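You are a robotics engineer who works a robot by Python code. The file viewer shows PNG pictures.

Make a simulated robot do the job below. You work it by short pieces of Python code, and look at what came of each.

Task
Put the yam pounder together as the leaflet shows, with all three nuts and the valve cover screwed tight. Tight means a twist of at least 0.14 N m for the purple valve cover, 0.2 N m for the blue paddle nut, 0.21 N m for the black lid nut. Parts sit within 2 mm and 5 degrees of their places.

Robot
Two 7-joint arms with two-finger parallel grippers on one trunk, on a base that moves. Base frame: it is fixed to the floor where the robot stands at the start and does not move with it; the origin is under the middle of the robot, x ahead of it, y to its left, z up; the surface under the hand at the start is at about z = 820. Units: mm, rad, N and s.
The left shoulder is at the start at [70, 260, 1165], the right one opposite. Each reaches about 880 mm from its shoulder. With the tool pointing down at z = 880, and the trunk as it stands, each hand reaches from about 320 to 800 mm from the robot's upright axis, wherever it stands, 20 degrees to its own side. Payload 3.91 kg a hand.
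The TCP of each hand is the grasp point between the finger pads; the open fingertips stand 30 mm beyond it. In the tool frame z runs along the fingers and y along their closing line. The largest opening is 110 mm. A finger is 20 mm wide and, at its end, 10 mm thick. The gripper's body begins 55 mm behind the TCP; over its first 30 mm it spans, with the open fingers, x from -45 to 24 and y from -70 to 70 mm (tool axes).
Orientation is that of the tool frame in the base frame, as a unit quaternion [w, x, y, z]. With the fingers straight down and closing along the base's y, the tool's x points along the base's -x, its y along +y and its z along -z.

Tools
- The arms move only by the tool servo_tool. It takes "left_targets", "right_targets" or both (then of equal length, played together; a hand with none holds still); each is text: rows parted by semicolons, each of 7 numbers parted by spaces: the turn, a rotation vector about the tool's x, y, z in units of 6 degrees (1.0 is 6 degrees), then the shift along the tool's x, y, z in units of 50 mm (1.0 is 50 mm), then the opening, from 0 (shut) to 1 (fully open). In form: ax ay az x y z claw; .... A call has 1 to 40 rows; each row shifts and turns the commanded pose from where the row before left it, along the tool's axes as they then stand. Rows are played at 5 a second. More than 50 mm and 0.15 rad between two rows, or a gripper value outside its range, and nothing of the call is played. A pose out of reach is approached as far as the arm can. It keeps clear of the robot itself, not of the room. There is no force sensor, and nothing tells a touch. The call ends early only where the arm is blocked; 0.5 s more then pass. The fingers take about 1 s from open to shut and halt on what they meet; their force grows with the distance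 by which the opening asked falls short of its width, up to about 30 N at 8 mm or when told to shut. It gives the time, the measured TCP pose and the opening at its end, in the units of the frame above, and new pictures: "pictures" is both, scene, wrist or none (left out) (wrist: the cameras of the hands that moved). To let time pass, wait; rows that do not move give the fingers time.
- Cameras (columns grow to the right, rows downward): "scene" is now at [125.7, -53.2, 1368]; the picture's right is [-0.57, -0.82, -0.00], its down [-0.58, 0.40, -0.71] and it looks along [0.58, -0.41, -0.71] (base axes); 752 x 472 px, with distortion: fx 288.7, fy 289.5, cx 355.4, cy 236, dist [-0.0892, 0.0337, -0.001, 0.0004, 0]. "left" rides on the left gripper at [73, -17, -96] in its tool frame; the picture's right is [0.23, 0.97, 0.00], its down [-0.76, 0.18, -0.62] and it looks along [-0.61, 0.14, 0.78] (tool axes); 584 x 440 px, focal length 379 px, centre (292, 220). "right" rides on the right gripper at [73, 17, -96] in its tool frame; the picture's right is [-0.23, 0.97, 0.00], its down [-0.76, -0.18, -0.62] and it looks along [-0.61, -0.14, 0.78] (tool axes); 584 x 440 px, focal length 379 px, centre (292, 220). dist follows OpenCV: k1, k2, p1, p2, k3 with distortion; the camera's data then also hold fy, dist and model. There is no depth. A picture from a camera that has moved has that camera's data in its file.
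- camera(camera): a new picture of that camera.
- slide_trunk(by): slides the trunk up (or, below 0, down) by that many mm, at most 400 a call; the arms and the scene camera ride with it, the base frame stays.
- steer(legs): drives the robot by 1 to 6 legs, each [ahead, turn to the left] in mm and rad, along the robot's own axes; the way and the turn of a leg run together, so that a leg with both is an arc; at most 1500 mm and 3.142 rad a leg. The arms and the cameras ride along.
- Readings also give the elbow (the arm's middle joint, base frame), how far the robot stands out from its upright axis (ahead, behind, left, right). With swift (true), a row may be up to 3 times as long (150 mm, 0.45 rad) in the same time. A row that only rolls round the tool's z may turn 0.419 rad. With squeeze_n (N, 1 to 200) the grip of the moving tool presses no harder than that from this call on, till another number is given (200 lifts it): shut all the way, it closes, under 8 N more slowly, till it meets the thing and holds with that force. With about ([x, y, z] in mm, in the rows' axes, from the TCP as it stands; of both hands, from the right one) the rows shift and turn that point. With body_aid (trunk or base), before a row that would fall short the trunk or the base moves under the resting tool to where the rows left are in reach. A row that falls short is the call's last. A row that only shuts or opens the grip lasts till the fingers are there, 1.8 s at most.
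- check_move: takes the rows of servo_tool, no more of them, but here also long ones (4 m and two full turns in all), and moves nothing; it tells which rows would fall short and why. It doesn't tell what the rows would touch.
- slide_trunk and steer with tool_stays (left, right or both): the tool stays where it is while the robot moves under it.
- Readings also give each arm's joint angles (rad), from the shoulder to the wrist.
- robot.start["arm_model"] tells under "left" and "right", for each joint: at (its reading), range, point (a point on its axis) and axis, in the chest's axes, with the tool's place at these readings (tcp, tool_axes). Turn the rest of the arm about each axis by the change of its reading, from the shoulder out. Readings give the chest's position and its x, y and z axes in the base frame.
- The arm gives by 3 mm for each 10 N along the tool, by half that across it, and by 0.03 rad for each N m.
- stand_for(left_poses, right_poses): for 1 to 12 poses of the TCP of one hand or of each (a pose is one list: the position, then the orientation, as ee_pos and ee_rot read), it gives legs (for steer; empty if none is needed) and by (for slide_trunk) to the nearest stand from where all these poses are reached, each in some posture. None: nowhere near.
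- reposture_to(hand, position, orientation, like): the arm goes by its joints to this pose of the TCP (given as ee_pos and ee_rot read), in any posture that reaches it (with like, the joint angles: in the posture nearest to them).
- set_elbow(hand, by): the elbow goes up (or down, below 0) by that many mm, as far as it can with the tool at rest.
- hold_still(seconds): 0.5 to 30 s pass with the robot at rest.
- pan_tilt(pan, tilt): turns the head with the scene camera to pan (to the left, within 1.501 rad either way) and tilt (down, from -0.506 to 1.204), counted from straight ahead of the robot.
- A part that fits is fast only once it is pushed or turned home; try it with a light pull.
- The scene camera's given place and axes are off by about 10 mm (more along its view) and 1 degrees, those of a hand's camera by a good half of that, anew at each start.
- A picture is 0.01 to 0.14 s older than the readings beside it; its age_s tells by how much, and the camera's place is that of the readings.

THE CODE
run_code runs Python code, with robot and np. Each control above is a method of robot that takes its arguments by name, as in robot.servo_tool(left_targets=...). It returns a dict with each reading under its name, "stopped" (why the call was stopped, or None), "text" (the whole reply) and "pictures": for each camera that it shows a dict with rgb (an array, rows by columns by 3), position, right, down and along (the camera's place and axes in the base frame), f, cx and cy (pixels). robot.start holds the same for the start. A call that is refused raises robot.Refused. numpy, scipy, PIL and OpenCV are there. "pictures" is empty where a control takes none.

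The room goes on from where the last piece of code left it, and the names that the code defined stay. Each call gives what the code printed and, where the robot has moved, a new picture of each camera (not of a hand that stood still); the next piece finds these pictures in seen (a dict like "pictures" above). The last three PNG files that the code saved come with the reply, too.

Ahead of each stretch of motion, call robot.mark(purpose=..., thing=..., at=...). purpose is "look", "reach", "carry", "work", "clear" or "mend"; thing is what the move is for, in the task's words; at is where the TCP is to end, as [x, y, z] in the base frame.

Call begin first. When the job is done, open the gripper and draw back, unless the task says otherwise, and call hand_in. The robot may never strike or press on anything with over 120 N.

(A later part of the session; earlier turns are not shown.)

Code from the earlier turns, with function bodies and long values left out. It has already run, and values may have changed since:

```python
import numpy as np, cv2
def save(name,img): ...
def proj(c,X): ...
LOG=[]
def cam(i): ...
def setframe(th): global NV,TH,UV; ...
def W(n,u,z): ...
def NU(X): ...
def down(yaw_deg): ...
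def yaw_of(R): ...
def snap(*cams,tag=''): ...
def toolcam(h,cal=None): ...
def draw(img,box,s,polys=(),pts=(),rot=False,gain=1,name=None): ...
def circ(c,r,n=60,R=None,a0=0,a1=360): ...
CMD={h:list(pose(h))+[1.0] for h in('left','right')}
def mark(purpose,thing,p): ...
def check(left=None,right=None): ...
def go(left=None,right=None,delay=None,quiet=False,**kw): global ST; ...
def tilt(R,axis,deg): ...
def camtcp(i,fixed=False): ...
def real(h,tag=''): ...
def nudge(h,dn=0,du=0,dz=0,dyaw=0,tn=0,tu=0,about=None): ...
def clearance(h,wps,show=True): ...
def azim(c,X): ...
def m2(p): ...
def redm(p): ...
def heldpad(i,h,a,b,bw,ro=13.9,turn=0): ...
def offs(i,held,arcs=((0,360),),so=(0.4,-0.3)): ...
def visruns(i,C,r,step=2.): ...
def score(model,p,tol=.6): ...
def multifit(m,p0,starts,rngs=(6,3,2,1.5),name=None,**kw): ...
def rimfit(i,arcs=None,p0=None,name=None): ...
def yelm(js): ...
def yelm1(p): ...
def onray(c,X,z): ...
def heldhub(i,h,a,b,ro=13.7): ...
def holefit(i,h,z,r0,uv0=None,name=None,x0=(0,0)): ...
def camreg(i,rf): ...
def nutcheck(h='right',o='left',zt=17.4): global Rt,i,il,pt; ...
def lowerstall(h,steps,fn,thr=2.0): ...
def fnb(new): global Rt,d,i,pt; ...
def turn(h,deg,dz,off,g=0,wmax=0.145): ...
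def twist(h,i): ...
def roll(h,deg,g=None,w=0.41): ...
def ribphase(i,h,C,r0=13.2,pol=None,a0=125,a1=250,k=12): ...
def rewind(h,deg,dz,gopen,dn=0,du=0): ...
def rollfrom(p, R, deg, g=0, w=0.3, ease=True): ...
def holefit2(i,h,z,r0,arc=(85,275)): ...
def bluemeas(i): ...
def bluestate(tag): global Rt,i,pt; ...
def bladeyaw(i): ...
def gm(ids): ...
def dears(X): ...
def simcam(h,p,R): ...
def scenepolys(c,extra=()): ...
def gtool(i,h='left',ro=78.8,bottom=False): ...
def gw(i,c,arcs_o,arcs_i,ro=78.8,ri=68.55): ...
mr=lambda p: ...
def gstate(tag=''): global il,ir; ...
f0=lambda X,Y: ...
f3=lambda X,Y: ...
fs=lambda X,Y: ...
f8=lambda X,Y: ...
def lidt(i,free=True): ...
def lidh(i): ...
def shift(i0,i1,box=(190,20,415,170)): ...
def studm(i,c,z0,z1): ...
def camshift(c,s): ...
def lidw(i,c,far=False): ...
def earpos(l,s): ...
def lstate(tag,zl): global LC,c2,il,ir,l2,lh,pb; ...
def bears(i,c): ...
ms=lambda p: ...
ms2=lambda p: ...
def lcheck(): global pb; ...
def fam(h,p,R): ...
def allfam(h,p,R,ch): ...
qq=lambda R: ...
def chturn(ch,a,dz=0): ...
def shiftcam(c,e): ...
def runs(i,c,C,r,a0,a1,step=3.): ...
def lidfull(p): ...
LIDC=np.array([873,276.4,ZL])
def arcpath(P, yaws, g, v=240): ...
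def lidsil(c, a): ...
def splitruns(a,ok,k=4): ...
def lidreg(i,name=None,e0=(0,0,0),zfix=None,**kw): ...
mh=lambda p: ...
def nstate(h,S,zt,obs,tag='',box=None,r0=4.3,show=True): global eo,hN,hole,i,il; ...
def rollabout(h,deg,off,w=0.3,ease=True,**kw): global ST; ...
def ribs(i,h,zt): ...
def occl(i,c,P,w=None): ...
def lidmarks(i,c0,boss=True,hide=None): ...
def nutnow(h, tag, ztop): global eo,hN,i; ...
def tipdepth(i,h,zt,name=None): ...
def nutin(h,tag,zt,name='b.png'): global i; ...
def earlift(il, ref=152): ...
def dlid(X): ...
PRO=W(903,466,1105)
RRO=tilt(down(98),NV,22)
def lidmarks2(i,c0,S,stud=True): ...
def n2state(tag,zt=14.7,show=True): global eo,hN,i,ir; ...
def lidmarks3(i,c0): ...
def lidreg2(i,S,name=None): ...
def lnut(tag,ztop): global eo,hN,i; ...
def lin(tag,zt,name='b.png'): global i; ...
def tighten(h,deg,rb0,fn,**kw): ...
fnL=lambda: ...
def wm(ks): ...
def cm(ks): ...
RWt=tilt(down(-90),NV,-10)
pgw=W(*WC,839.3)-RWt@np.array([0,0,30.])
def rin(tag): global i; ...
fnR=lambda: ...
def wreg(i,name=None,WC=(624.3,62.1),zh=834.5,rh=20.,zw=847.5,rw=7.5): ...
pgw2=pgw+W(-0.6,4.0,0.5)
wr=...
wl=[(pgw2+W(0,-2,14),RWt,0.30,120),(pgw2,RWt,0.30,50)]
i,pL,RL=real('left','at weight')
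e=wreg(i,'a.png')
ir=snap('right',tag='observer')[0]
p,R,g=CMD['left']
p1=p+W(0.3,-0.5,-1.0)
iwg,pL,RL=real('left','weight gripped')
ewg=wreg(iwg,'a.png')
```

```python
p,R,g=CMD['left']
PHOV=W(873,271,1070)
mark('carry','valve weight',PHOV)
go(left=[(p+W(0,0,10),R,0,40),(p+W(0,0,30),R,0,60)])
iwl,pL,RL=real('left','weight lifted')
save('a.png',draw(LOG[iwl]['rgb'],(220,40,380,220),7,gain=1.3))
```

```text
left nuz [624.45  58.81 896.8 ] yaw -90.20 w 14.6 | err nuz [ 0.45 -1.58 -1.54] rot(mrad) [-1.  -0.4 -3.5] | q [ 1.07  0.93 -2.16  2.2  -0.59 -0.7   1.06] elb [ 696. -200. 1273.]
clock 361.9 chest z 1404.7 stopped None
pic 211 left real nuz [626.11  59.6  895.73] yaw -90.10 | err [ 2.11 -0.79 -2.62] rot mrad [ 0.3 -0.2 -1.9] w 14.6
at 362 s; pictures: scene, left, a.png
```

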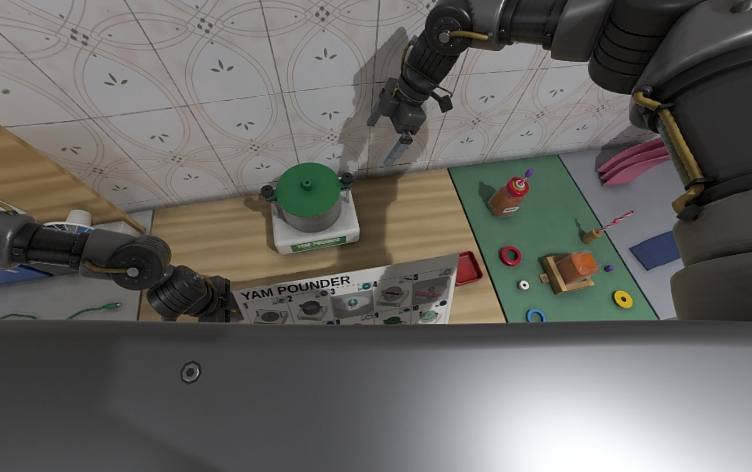

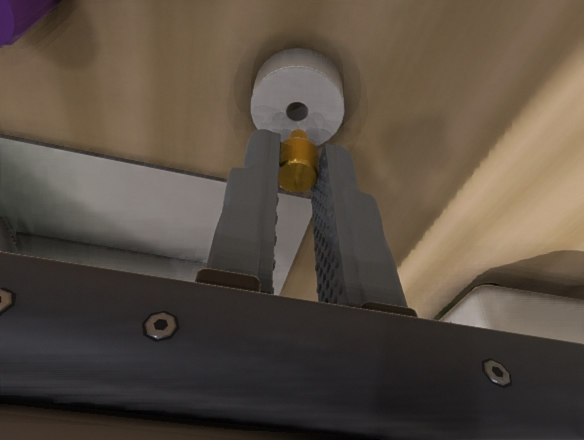

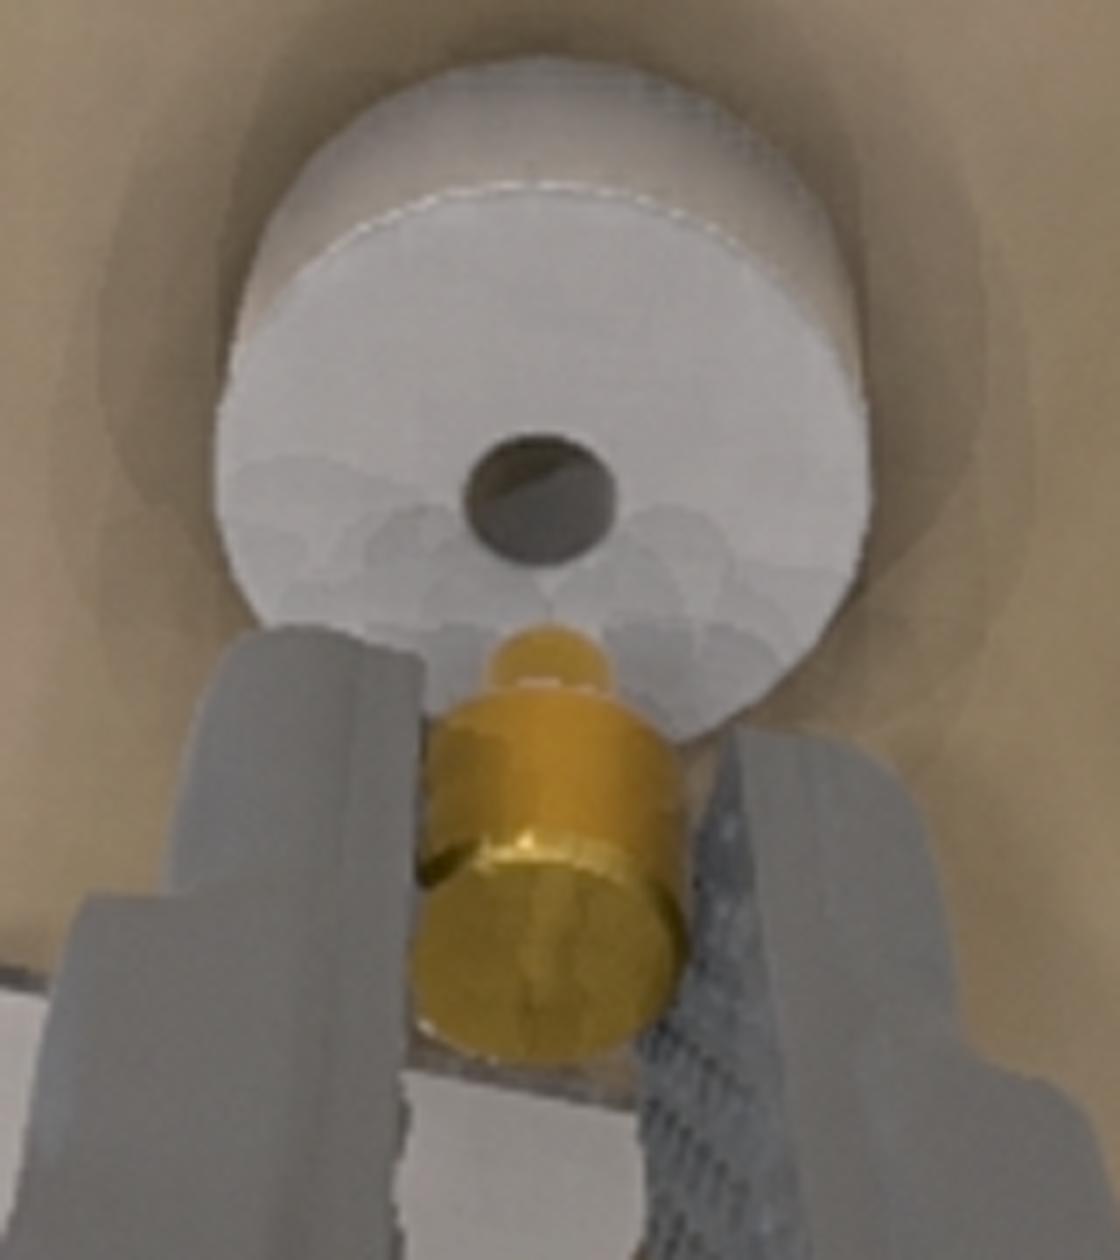

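```python
def wmodel(c,i,B,ax,rh=8.0,hh=13.,rs=3.5,ls=14.,parts='tbs'):
    # B: centre of the head's underside, ax: unit axis pointing up
    ax=np.array(ax)/np.linalg.norm(ax); v=np.array(c['position'])-B; a=v-ax*(v@ax); a/=np.linalg.norm(a); b=np.cross(ax,a)
    C=lambda z,r,a0,a1,n:B+ax*z+r*(np.cos(np.radians(np.linspace(a0,a1,n)))[:,None]*a+np.sin(np.radians(np.linspace(a0,a1,n)))[:,None]*b)
    out=[]; pol=[-.5,0,1]
    if 't' in parts: out.append((i,c,C(hh-.4,rh-.4,120,240,14),pol))
    if 'b' in parts: out.append((i,c,C(0,rh,-55,55,12),pol))
    if 's' in parts: out.append((i,c,C(-ls,rs,-80,80,12),pol))
    return out
pc,Rcm=camtcp(iwg); Bw=W(625.2,62.1,834.5)-W(*ewg)
Bt=Rcm.T@(Bw-pc); AXt=Rcm.T@np.array([0,0,1.]); print('B in tool',Bt,'axis',AXt)
ct=toolcam('left'); vray=Bt-np.array(ct['position']); vray/=np.linalg.norm(vray)
def mW(p):
    B=Bt+p[0]*np.array(ct['right'])+p[1]*np.array(ct['down'])
    return wmodel(ct,iwl,B,AXt,rh=p[2],hh=p[3],rs=p[4],ls=p[5])
q=multifit(mW,[0,0,8,13,3.5,14],[np.zeros(6),np.array([0,0,0,0,0,-2.])],rngs=(4,2.5,1.5),thr=2,prior=[2,2,.3,1,1,4],name='a.png')
Bt2=Bt+q[0]*np.array(ct['right'])+q[1]*np.array(ct['down']); print(Bt2)
R=RWt
wl=[(W(650,48,945),R,0,240),(W(735,55,1020),R,0,240),(W(815,105,1078),R,0,240),(W(862,195,1092),R,0,240),(W(873,255,1086),R,0,200),(W(873,272,1074),R,0,110)]
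o=clearance('left',wl); print(check(left=wl))
```

```text
B in tool [ 0.24  0.16 34.92] axis [-0.17  0.   -0.98]
multifit [ 0.24  0.46  8.05 12.1   3.43 12.07] (np.int64(29), 38)
[-0.06  0.48 34.64]
left 14 rows; clear: leaflet 35 arm 51 wall 66 studs 56 base 128 bowl 75 table 60 | joints 0.22 j7 1.52 ok 1 end q [ 1.63  0.35 -1.94  1.66 -1.05  0.04  1.48]
every row is in reach
at 362 s; pictures: scene, a.png
```

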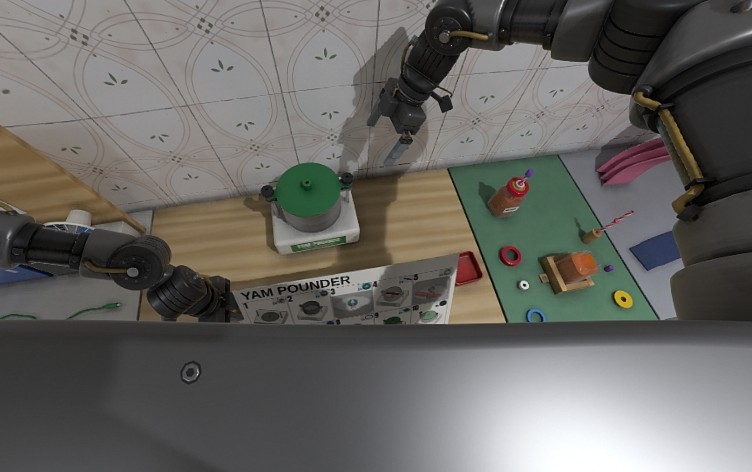

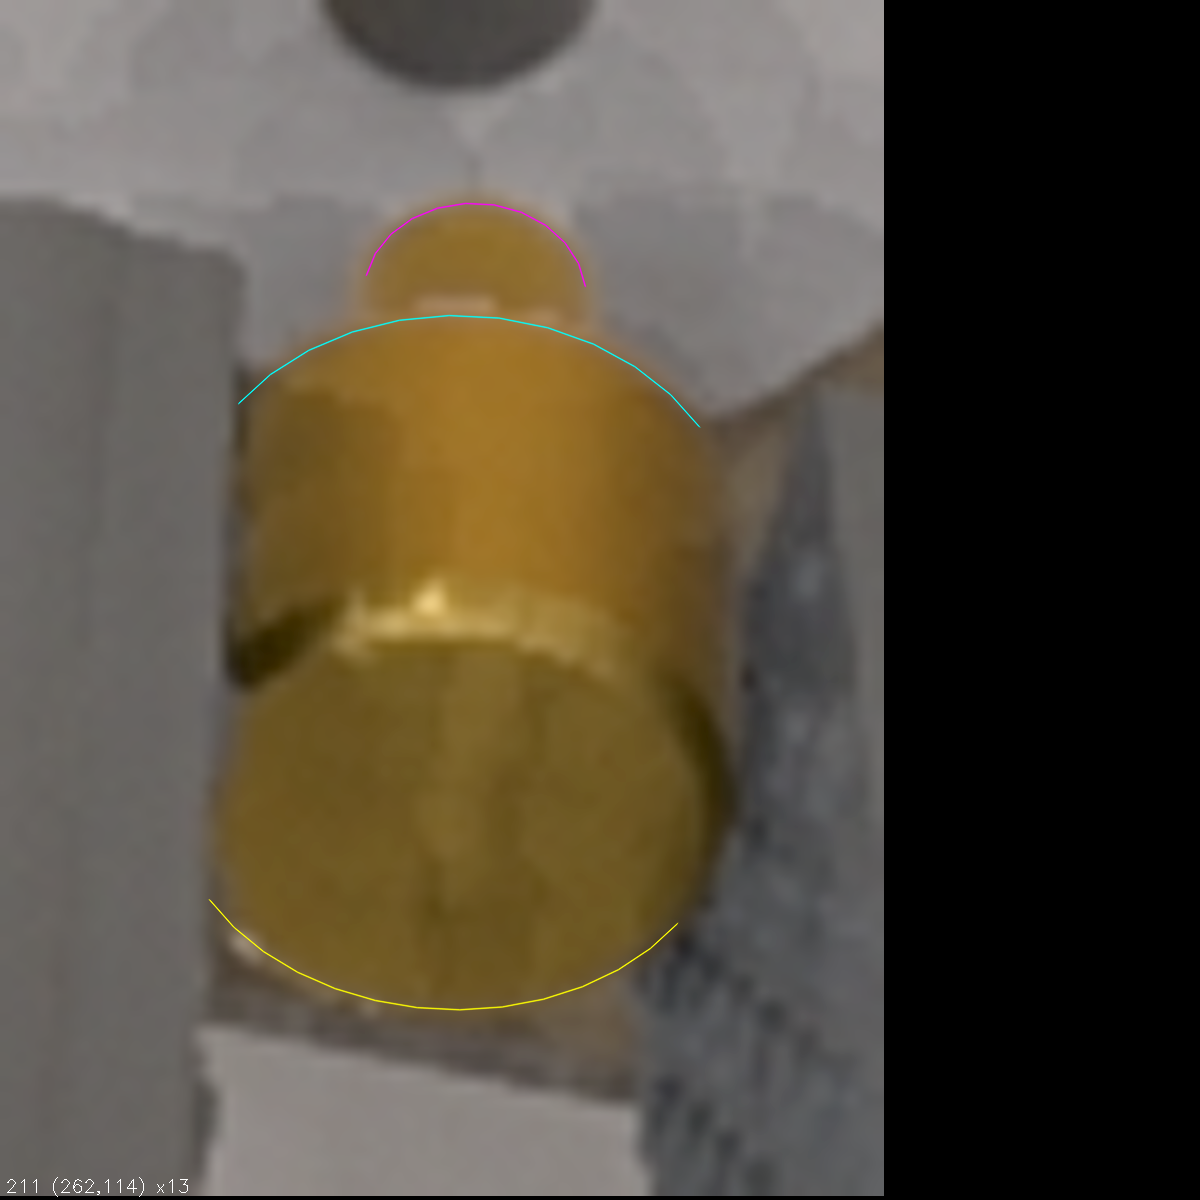

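```python
BT=Bt2.copy(); R=RWt
PHOV=W(873,276.4,1013.8+7+12+1.5)-R@BT+W(-0.5,1,0); print(NU(PHOV))
wl=[(W(650,48,945),R,0,240),(W(735,55,1020),R,0,240),(W(815,105,1075),R,0,240),(W(860,190,1088),R,0,240),(PHOV+W(0,-18,12),R,0,200),(PHOV,R,0,70)]
mark('carry','valve weight',PHOV)
go(left=wl)
il,pL,RL=real('left','weight hover'); ir=snap('right',tag='weight hover')[0]
el=lidreg(il,name='a.png',boss=2); er=lidreg(ir,name='b.png',boss=2)
```

```text
[ 872.02  271.33 1068.4 ]
left nuz [ 871.12  268.18 1068.8 ] yaw -90.10 w 14.6 | err nuz [-0.9  -3.15  0.4 ] rot(mrad) [-0.9 -0.5 -1.9] | q [ 1.62  0.37 -1.94  1.67 -1.04  0.03  1.48] elb [ 817.    6. 1411.]
clock 366.0 chest z 1403.2 stopped None
pic 212 left real nuz [ 871.09  268.11 1068.53] yaw -90.14 | err [-0.94 -3.22  0.12] rot mrad [ 0.1 -1.2 -2.7] w 14.6
multifit [ 0.04  0.05 -0.17] (np.int64(112), 144)
multifit [-1.8   0.24 -1.04] (np.int64(217), 249)
at 366 s; pictures: scene, left, a.png, b.png
```

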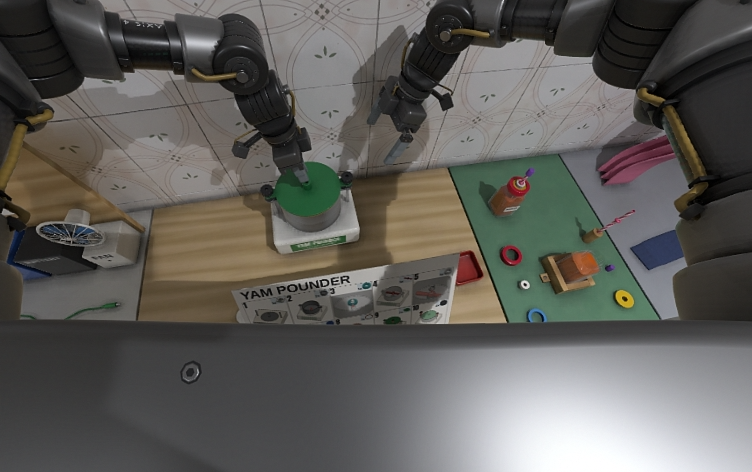

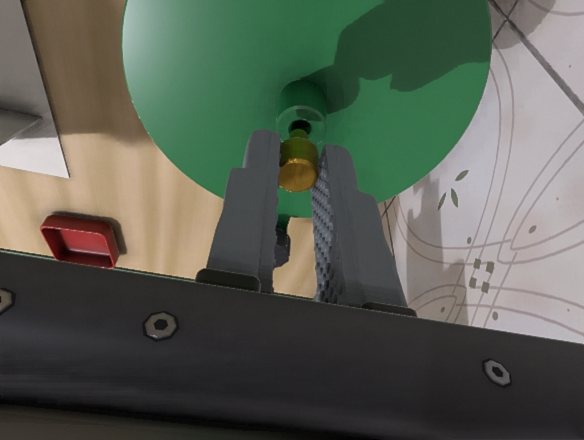

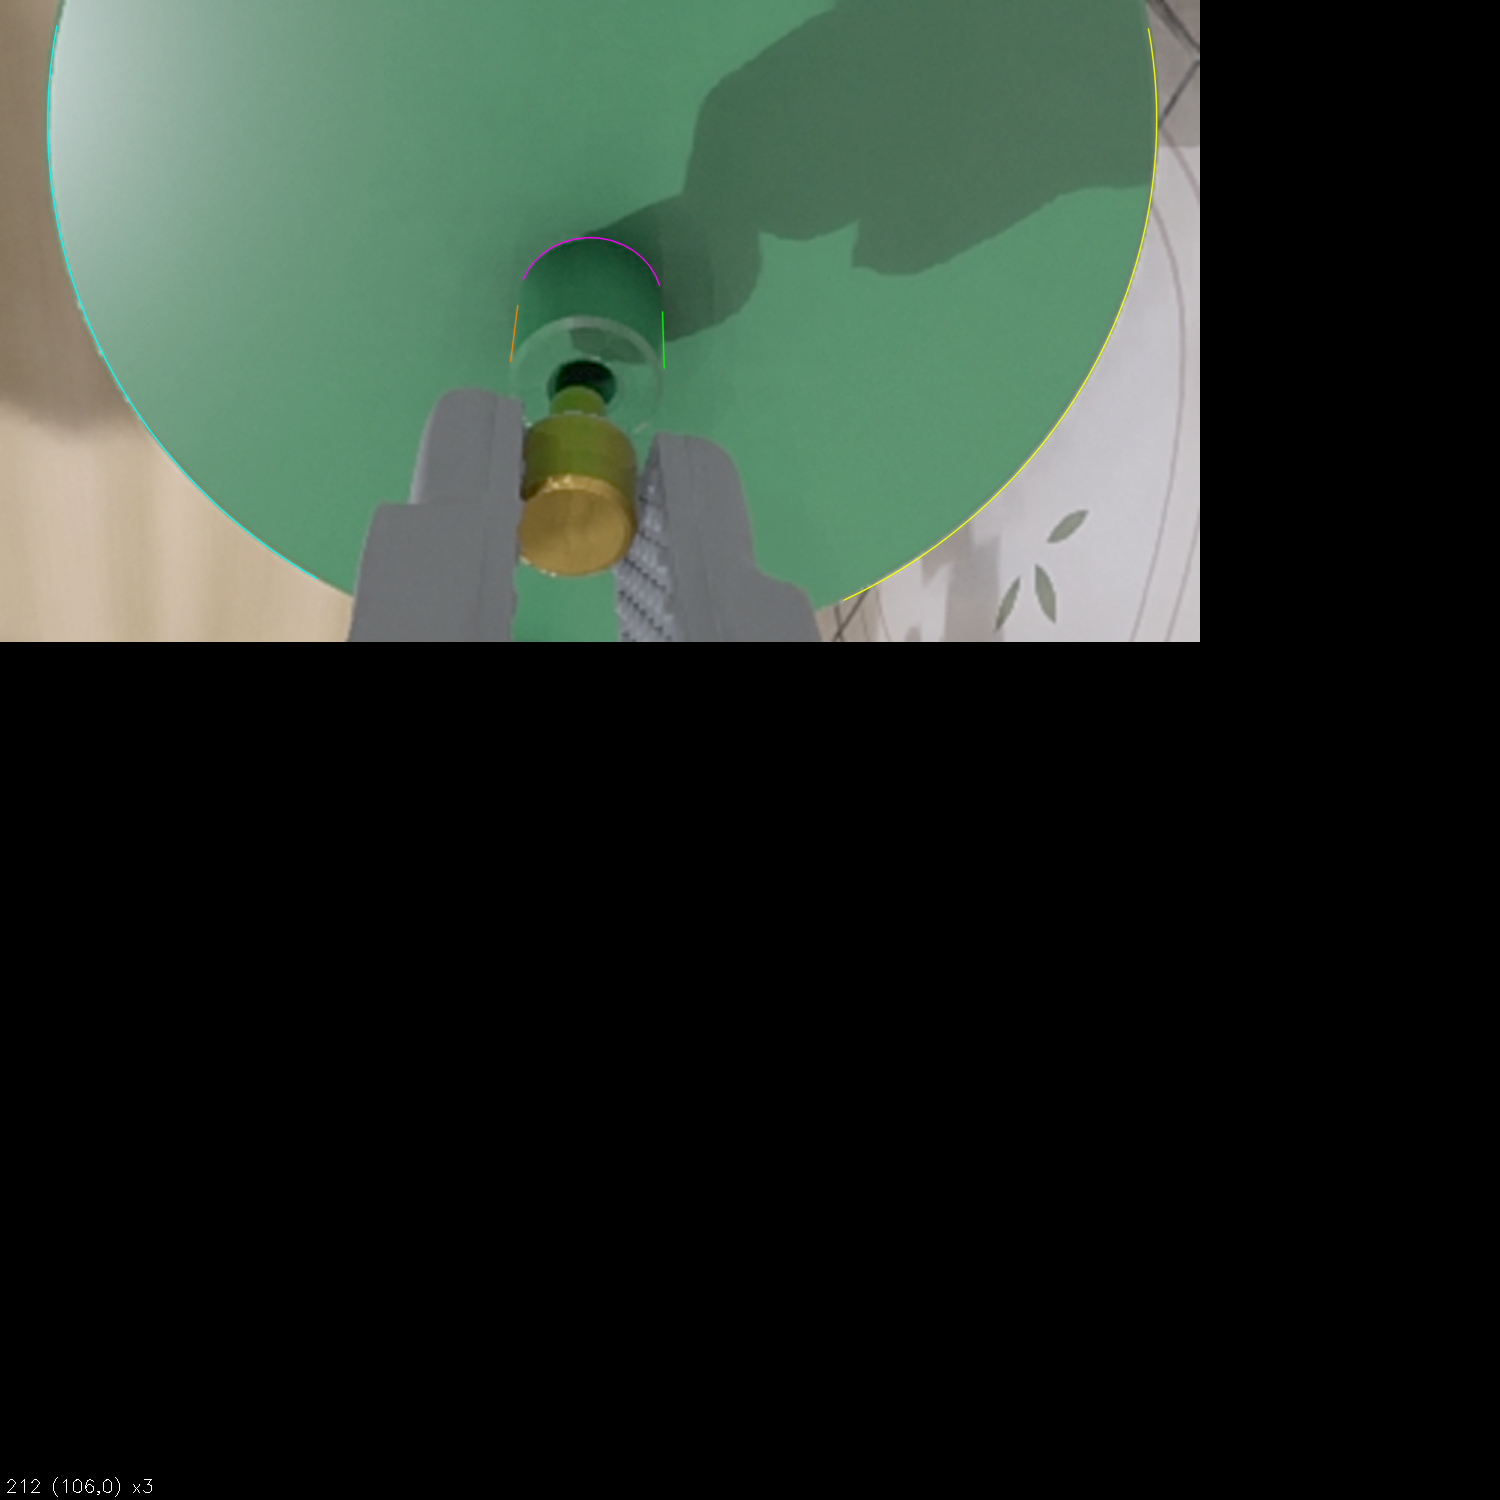

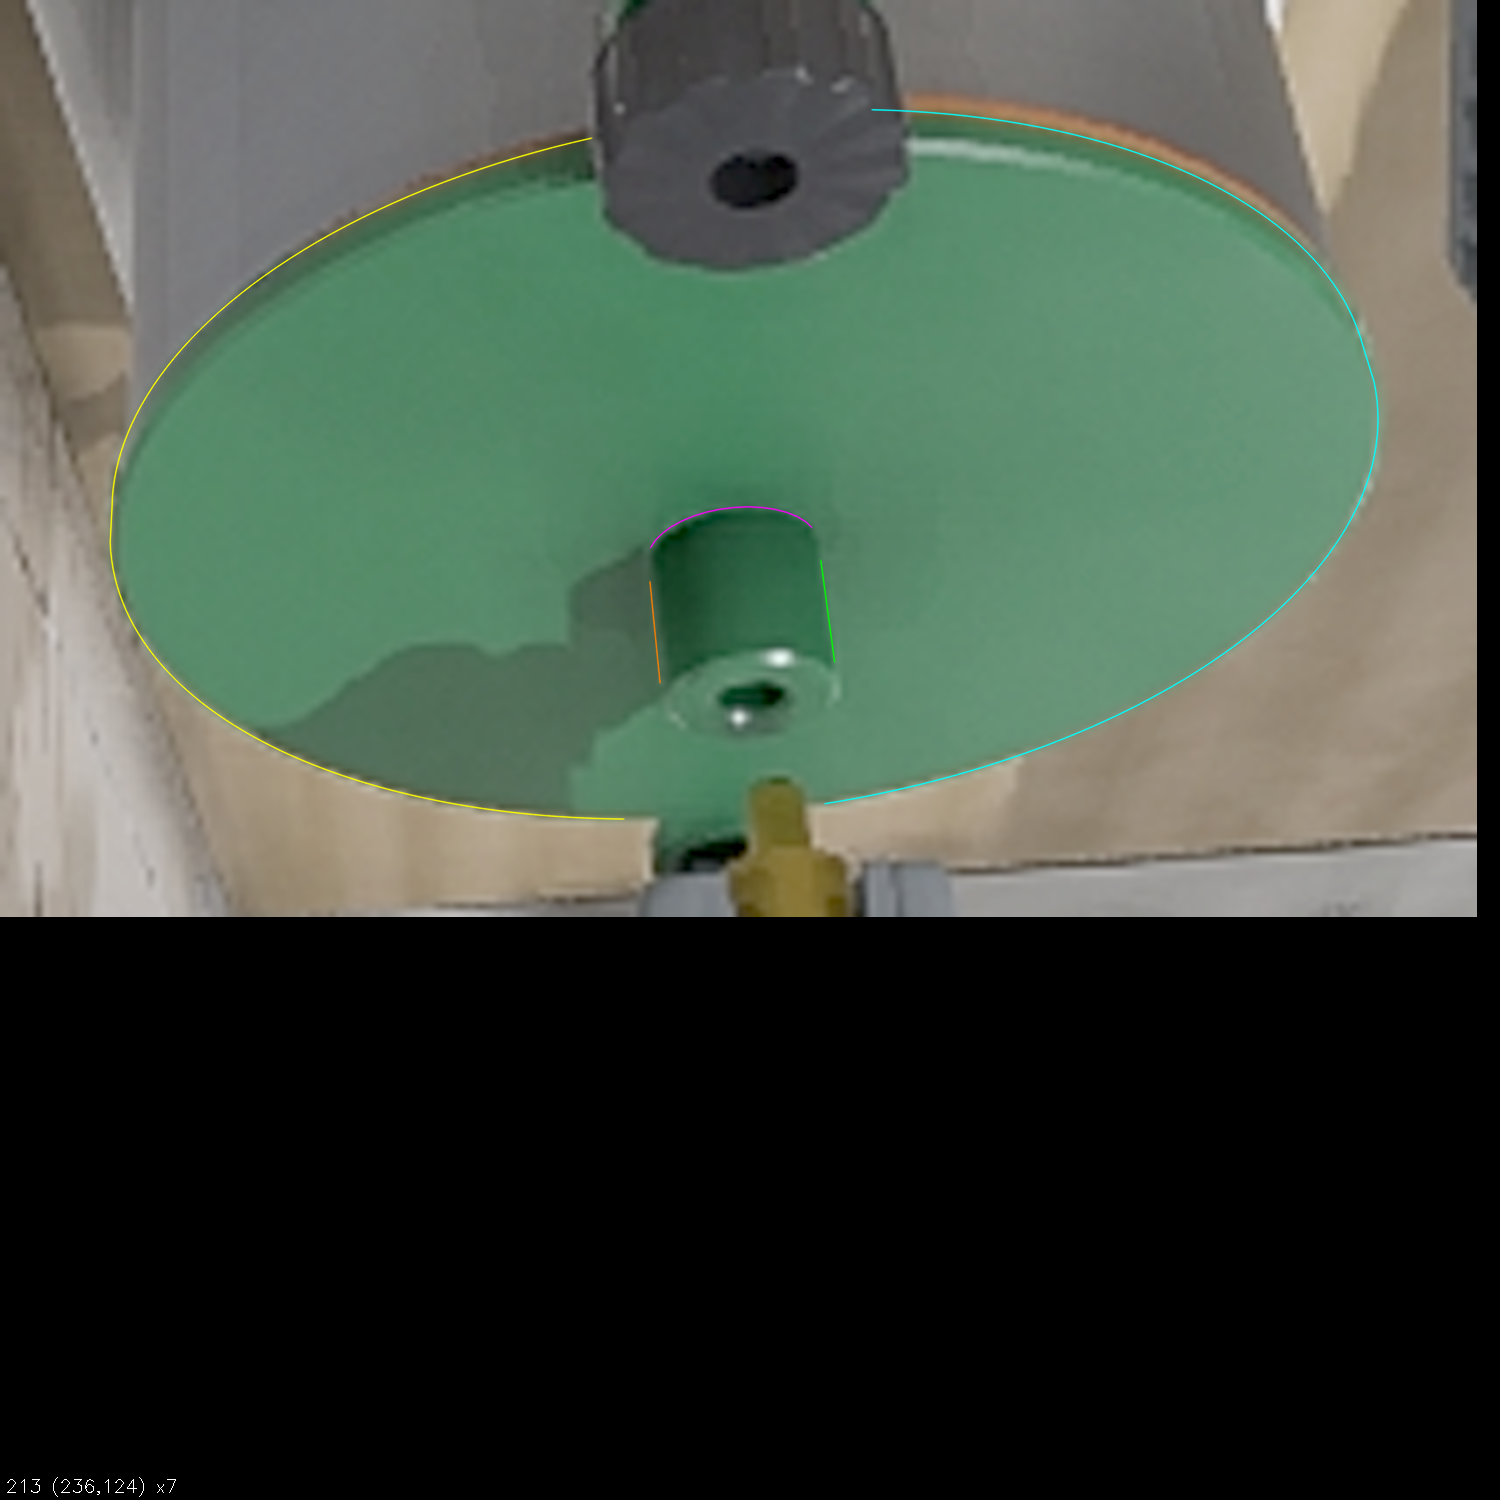

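```python
ZB=1013.8
def bosstop(i,c,a=130):
    az=azim(c,W(*LIDC,ZB))
    return [(i,c,circ(W(*LIDC,ZB-1),11,20,a0=az-75,a1=az+75),None),(i,c,circ(W(*LIDC,ZB-.8),4.5,12,a0=az-70,a1=az+70),None)]
def wstate(il,ir,el,er,names=('a.png','b.png'),parts='s'):
    cl=shiftcam(cam(il),el); cr=shiftcam(cam(ir),er)
    pc,Rcm=camtcp(il); B0=pc+W(*el)+Rcm@BT; ax0=Rcm@AXt
    print('from left camera: B',NU(B0),'axis',NU(ax0).round(3),'tip-boss',NU(B0-12*ax0-W(*LIDC,ZB)))
    vl=B0-np.array(cl['position']); vl/=np.linalg.norm(vl)
    def sil(c,B,ax,r,z0,z1):
        v=np.array(c['position'])-B; a=v-ax*(v@ax); a/=np.linalg.norm(a); b=np.cross(ax,a)
        return [B+ax*np.linspace(z0,z1,6)[:,None]+s*r*b for s in(1,-1)]
    def mk(p):
        B=B0+vl*p[0]+NV*p[1]
        out=wmodel(cr,ir,B,ax0,hh=12,rs=3.5,ls=12,parts='s') if 's' in parts else []
        out=[(k,c,P,[-1,0,1.]) for k,c,P,_ in out]
        if 's' in parts: out+=[(ir,cr,L,None) for L in sil(cr,B,ax0,3.6,-10,-4)]
        out+=[(k,c,P,[-1,0,1.]) for k,c,P,_ in wmodel(cr,ir,B,ax0,hh=12,parts='t')]
        return out
    p=multifit(mk,[0,0],[np.array([a,b]) for a in(0,2,-2) for b in(0,1,-1.)],rngs=(3,2,1.5),thr=1.5)
    B=B0+vl*p[0]+NV*p[1]; print('with right camera: B',NU(B),'tip-boss',NU(B-12*ax0-W(*LIDC,ZB)))
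    for k,c,nm in((il,cl,names[0]),(ir,cr,names[1])):
        P=[x[2] for x in wmodel(c,k,B,ax0,hh=12,rs=3.5,ls=12)]+[circ(W(*LIDC,ZB-1),11,40),circ(W(*LIDC,ZB-1),4.4,30)]+sil(c,B,ax0,3.6,-12,0)
        uv=[proj(c,x) for x in P]; a=np.vstack(uv); x0,y0=(a.min(0)-12).astype(int); x1,y1=(a.max(0)+12).astype(int); s=int(1100/max(x1-x0,y1-y0))
        draw(LOG[k]['rgb'],(x0,y0,x1,y1),s,uv,gain=1.5,name=nm)
    return B,ax0
B,ax=wstate(il,ir,el,er)
```

```text
Traceback (most recent call last):
  File "code187", line 27, in <module>
    B,ax=wstate(il,ir,el,er)
         ~~~~~~^^^^^^^^^^^^^
  File "code187", line 8, in wstate
    print('from left camera: B',NU(B0),'axis',NU(ax0).round(3),'tip-boss',NU(B0-12*ax0-W(*LIDC,ZB)))
                                                                                       ~^^^^^^^^^^
TypeError: W() takes 3 positional arguments but 4 were given
at 366 s; pictures: none, as the robot has not moved
```

```python
print(LIDC, NU(LIDC) if len(LIDC)==3 else '')
```

```text
[873.  276.4 991.6] [ 725.85 -558.27  991.6 ]
at 366 s; pictures: none, as the robot has not moved
```

```python
BOSS=W(LIDC[0],LIDC[1],ZB); UP=np.array([0,0,1.])
def sil(c,B,ax,r,z0,z1,n=6):
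    v=np.array(c['position'])-B; a=v-ax*(v@ax); a/=np.linalg.norm(a); b=np.cross(ax,a)
    return [B+ax*np.linspace(z0,z1,n)[:,None]+s*r*b for s in(1,-1)]
def wstate(il,ir,el,er,names=('a.png','b.png'),parts='s'):
    cl=shiftcam(cam(il),el); cr=shiftcam(cam(ir),er)
    pc,Rcm=camtcp(il); B0=pc+W(*el)+Rcm@BT; ax0=Rcm@AXt
    print('from left camera: B',NU(B0),'axis',NU(ax0).round(3),'tip-boss',NU(B0-12*ax0-BOSS))
    vl=B0-np.array(cl['position']); vl/=np.linalg.norm(vl)
    def mk(p):
        B=B0+vl*p[0]+NV*p[1]
        out=wmodel(cr,ir,B,ax0,hh=12,rs=3.5,ls=12,parts='s') if 's' in parts else []
        out=[(k,c,P,None) for k,c,P,_ in out]
        if 's' in parts: out+=[(ir,cr,L,None) for L in sil(cr,B,ax0,3.6,-10,-4)]
        out+=[(k,c,P,None) for k,c,P,_ in wmodel(cr,ir,B,ax0,hh=12,parts='t' if 's' in parts else 'tb')]
        return out
    p=multifit(mk,[0,0],[np.array([a,b]) for a in(0,1.5,-1.5) for b in(0,1,-1.)],rngs=(3,2,1.5),thr=1.5)
    B=B0+vl*p[0]+NV*p[1]; print('with right camera: B',NU(B),'tip-boss',NU(B-12*ax0-BOSS))
    for k,c,nm in((il,cl,names[0]),(ir,cr,names[1])):
        P=[x[2] for x in wmodel(c,k,B,ax0,hh=12,rs=3.5,ls=12)]+[circ(BOSS-UP,11,40),circ(BOSS-UP,4.4,30)]+sil(c,B,ax0,3.6,-12,0)
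        uv=[proj(c,x) for x in P]; a=np.vstack(uv); x0,y0=(a.min(0)-12).astype(int); x1,y1=(a.max(0)+12).astype(int); s=int(1100/max(x1-x0,y1-y0))
        draw(LOG[k]['rgb'],(x0,y0,x1,y1),s,uv,gain=1.5,name=nm)
    return B,ax0
B,ax=wstate(il,ir,el,er)
```

```text
from left camera: B [ 871.53  274.2  1034.19] axis [ 0. -0.  1.] tip-boss [-1.5  -2.19  8.39]
multifit [-2.98 -0.08] (np.int64(32), 38)
with right camera: B [ 871.09  272.38 1036.52] tip-boss [-1.94 -4.01 10.72]
at 366 s; pictures: a.png, b.png
```

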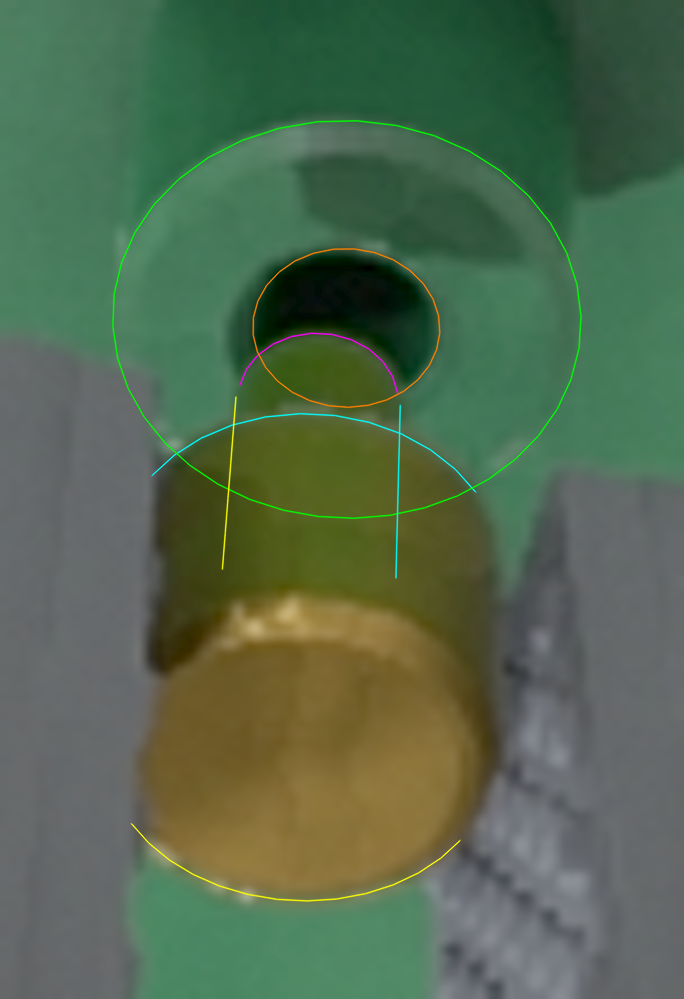

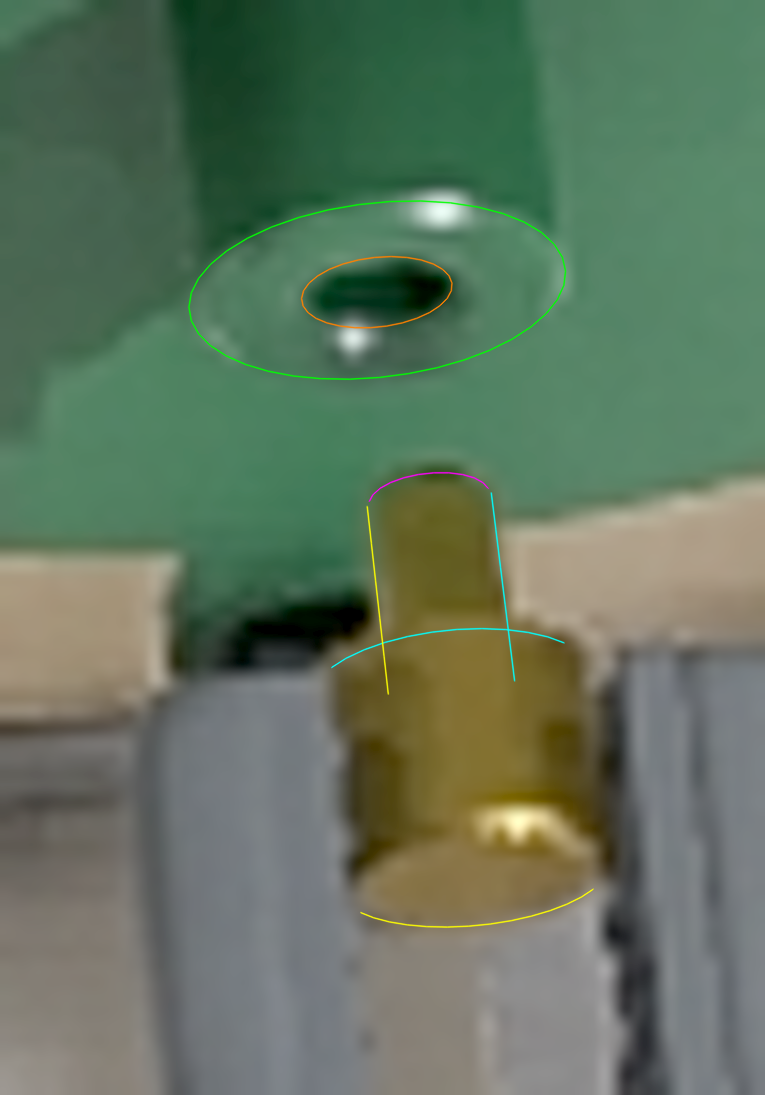

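```python
p1,R1=nudge('left',1.6,3.7,-7.3)
mark('carry','valve weight',p1+W(0,0,-15))
go(left=[(p1,R1,0,25)])
il,pL,RL=real('left','weight hover2'); ir=snap('right',tag='weight hover2')[0]
el=lidreg(il,boss=2); er=lidreg(ir,boss=2,e0=er)
BT=BT-2.0*vray
B,ax=wstate(il,ir,el,er)
```

```text
left nuz [ 872.93  272.84 1060.8 ] yaw -90.10 w 14.6 | err nuz [-0.7  -2.19 -0.3 ] rot(mrad) [-0.9 -0.5 -1.9] | q [ 1.61  0.35 -1.94  1.64 -1.04  0.03  1.46] elb [ 816.   15. 1408.]
clock 367.4 chest z 1403.2 stopped None
pic 214 left real nuz [ 873.33  272.88 1060.44] yaw -90.04 | err [-0.29 -2.15 -0.66] rot mrad [-0.7 -1.2 -0.8] w 14.6
multifit [-0.41 -1.11 -0.42] (np.int64(125), 153)
multifit [-1.79  0.38 -0.98] (np.int64(212), 249)
from left camera: B [ 873.22  276.66 1027.41] axis [ 0. -0.  1.] tip-boss [0.19 0.28 1.61]
multifit [-0.91 -0.21] (np.int64(36), 38)
with right camera: B [ 872.89  276.1  1028.12] tip-boss [-0.13 -0.28  2.32]
at 367 s; pictures: scene, left, a.png, b.png
```

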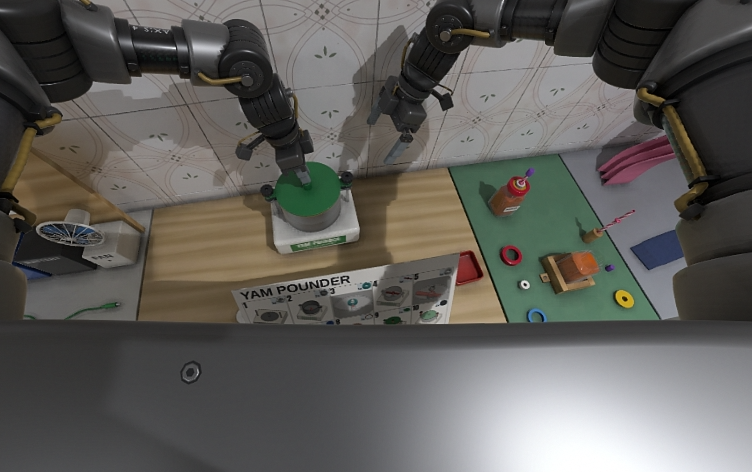

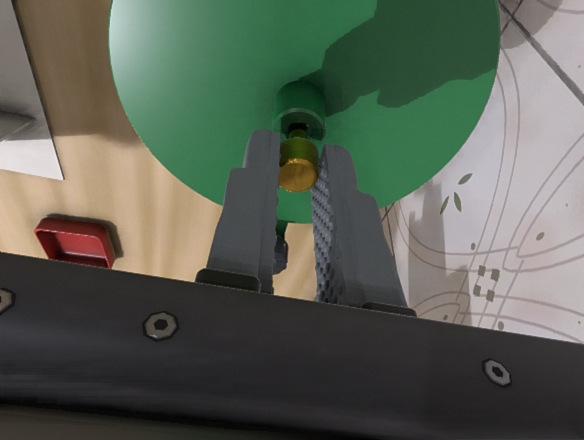

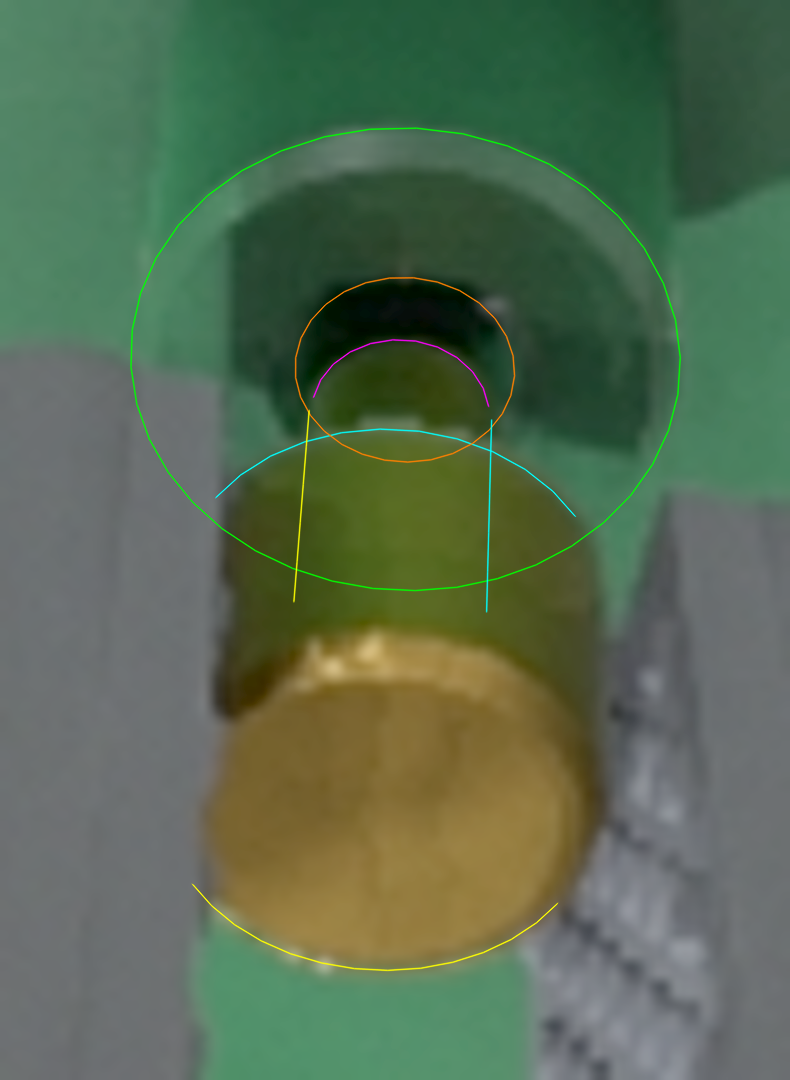

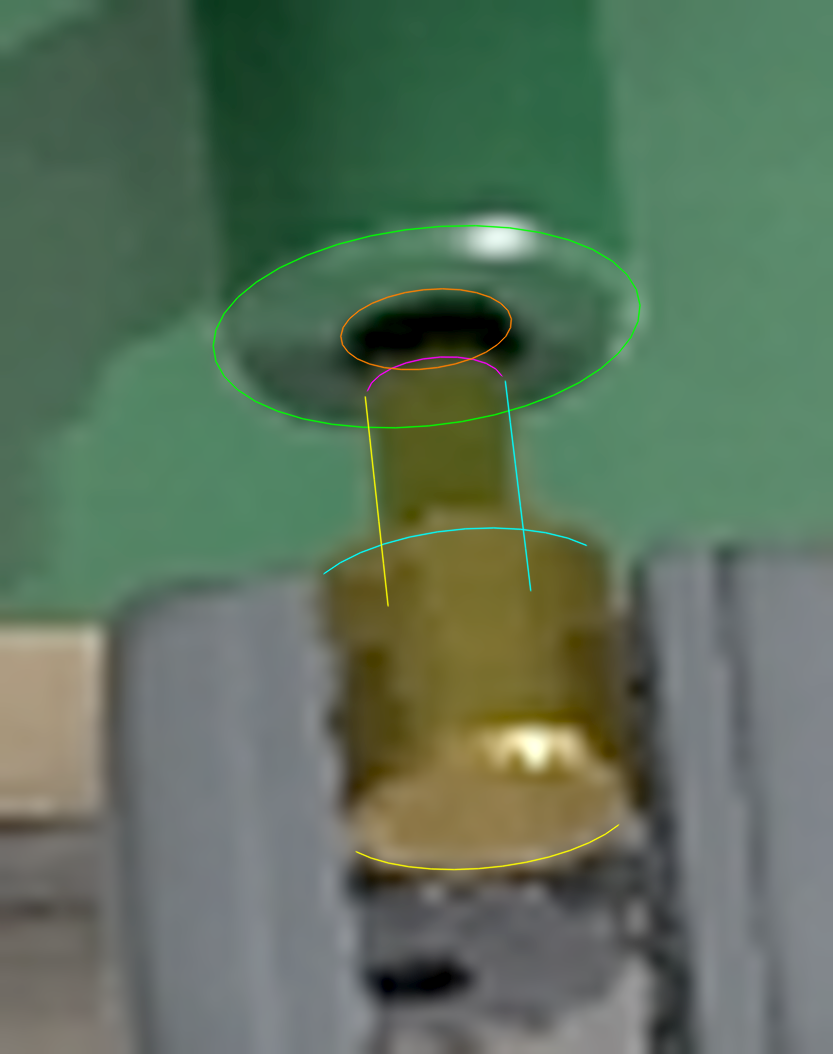

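```python
p1,R1=nudge('left',0,0,-14.6)
mark('carry','valve weight',p1)
go(left=[(p1,R1,0,18)])
il,pL,RL=real('left','weight in'); ir=snap('right',tag='weight in')[0]
el=lidreg(il,boss=2); er=lidreg(ir,boss=2,e0=er)
B,ax=wstate(il,ir,el,er,parts='')
```

```text
left nuz [ 873.52  273.9  1045.8 ] yaw -90.10 w 14.6 | err nuz [-0.1  -1.13 -0.7 ] rot(mrad) [-0.9 -0.5 -1.9] | q [ 1.58  0.35 -1.95  1.62 -1.02  0.01  1.45] elb [ 818.   17. 1397.]
clock 368.7 chest z 1403.2 stopped None
pic 216 left real nuz [ 873.33  274.25 1045.87] yaw -90.10 | err [-0.29 -0.78 -0.63] rot mrad [-1.  -1.3 -1.9] w 14.6
multifit [-0.32 -1.37  0.32] (np.int64(115), 148)
multifit [-1.89  0.44 -0.96] (np.int64(209), 249)
from left camera: B [ 873.14  277.86 1013.68] axis [ 0. -0.  1.] tip-boss [  0.12   1.48 -12.12]
multifit [-1.23 -0.7 ] (np.int64(16), 26)
with right camera: B [ 872.3   277.11 1014.63] tip-boss [ -0.73   0.73 -11.17]
at 369 s; pictures: scene, left, a.png, b.png
```

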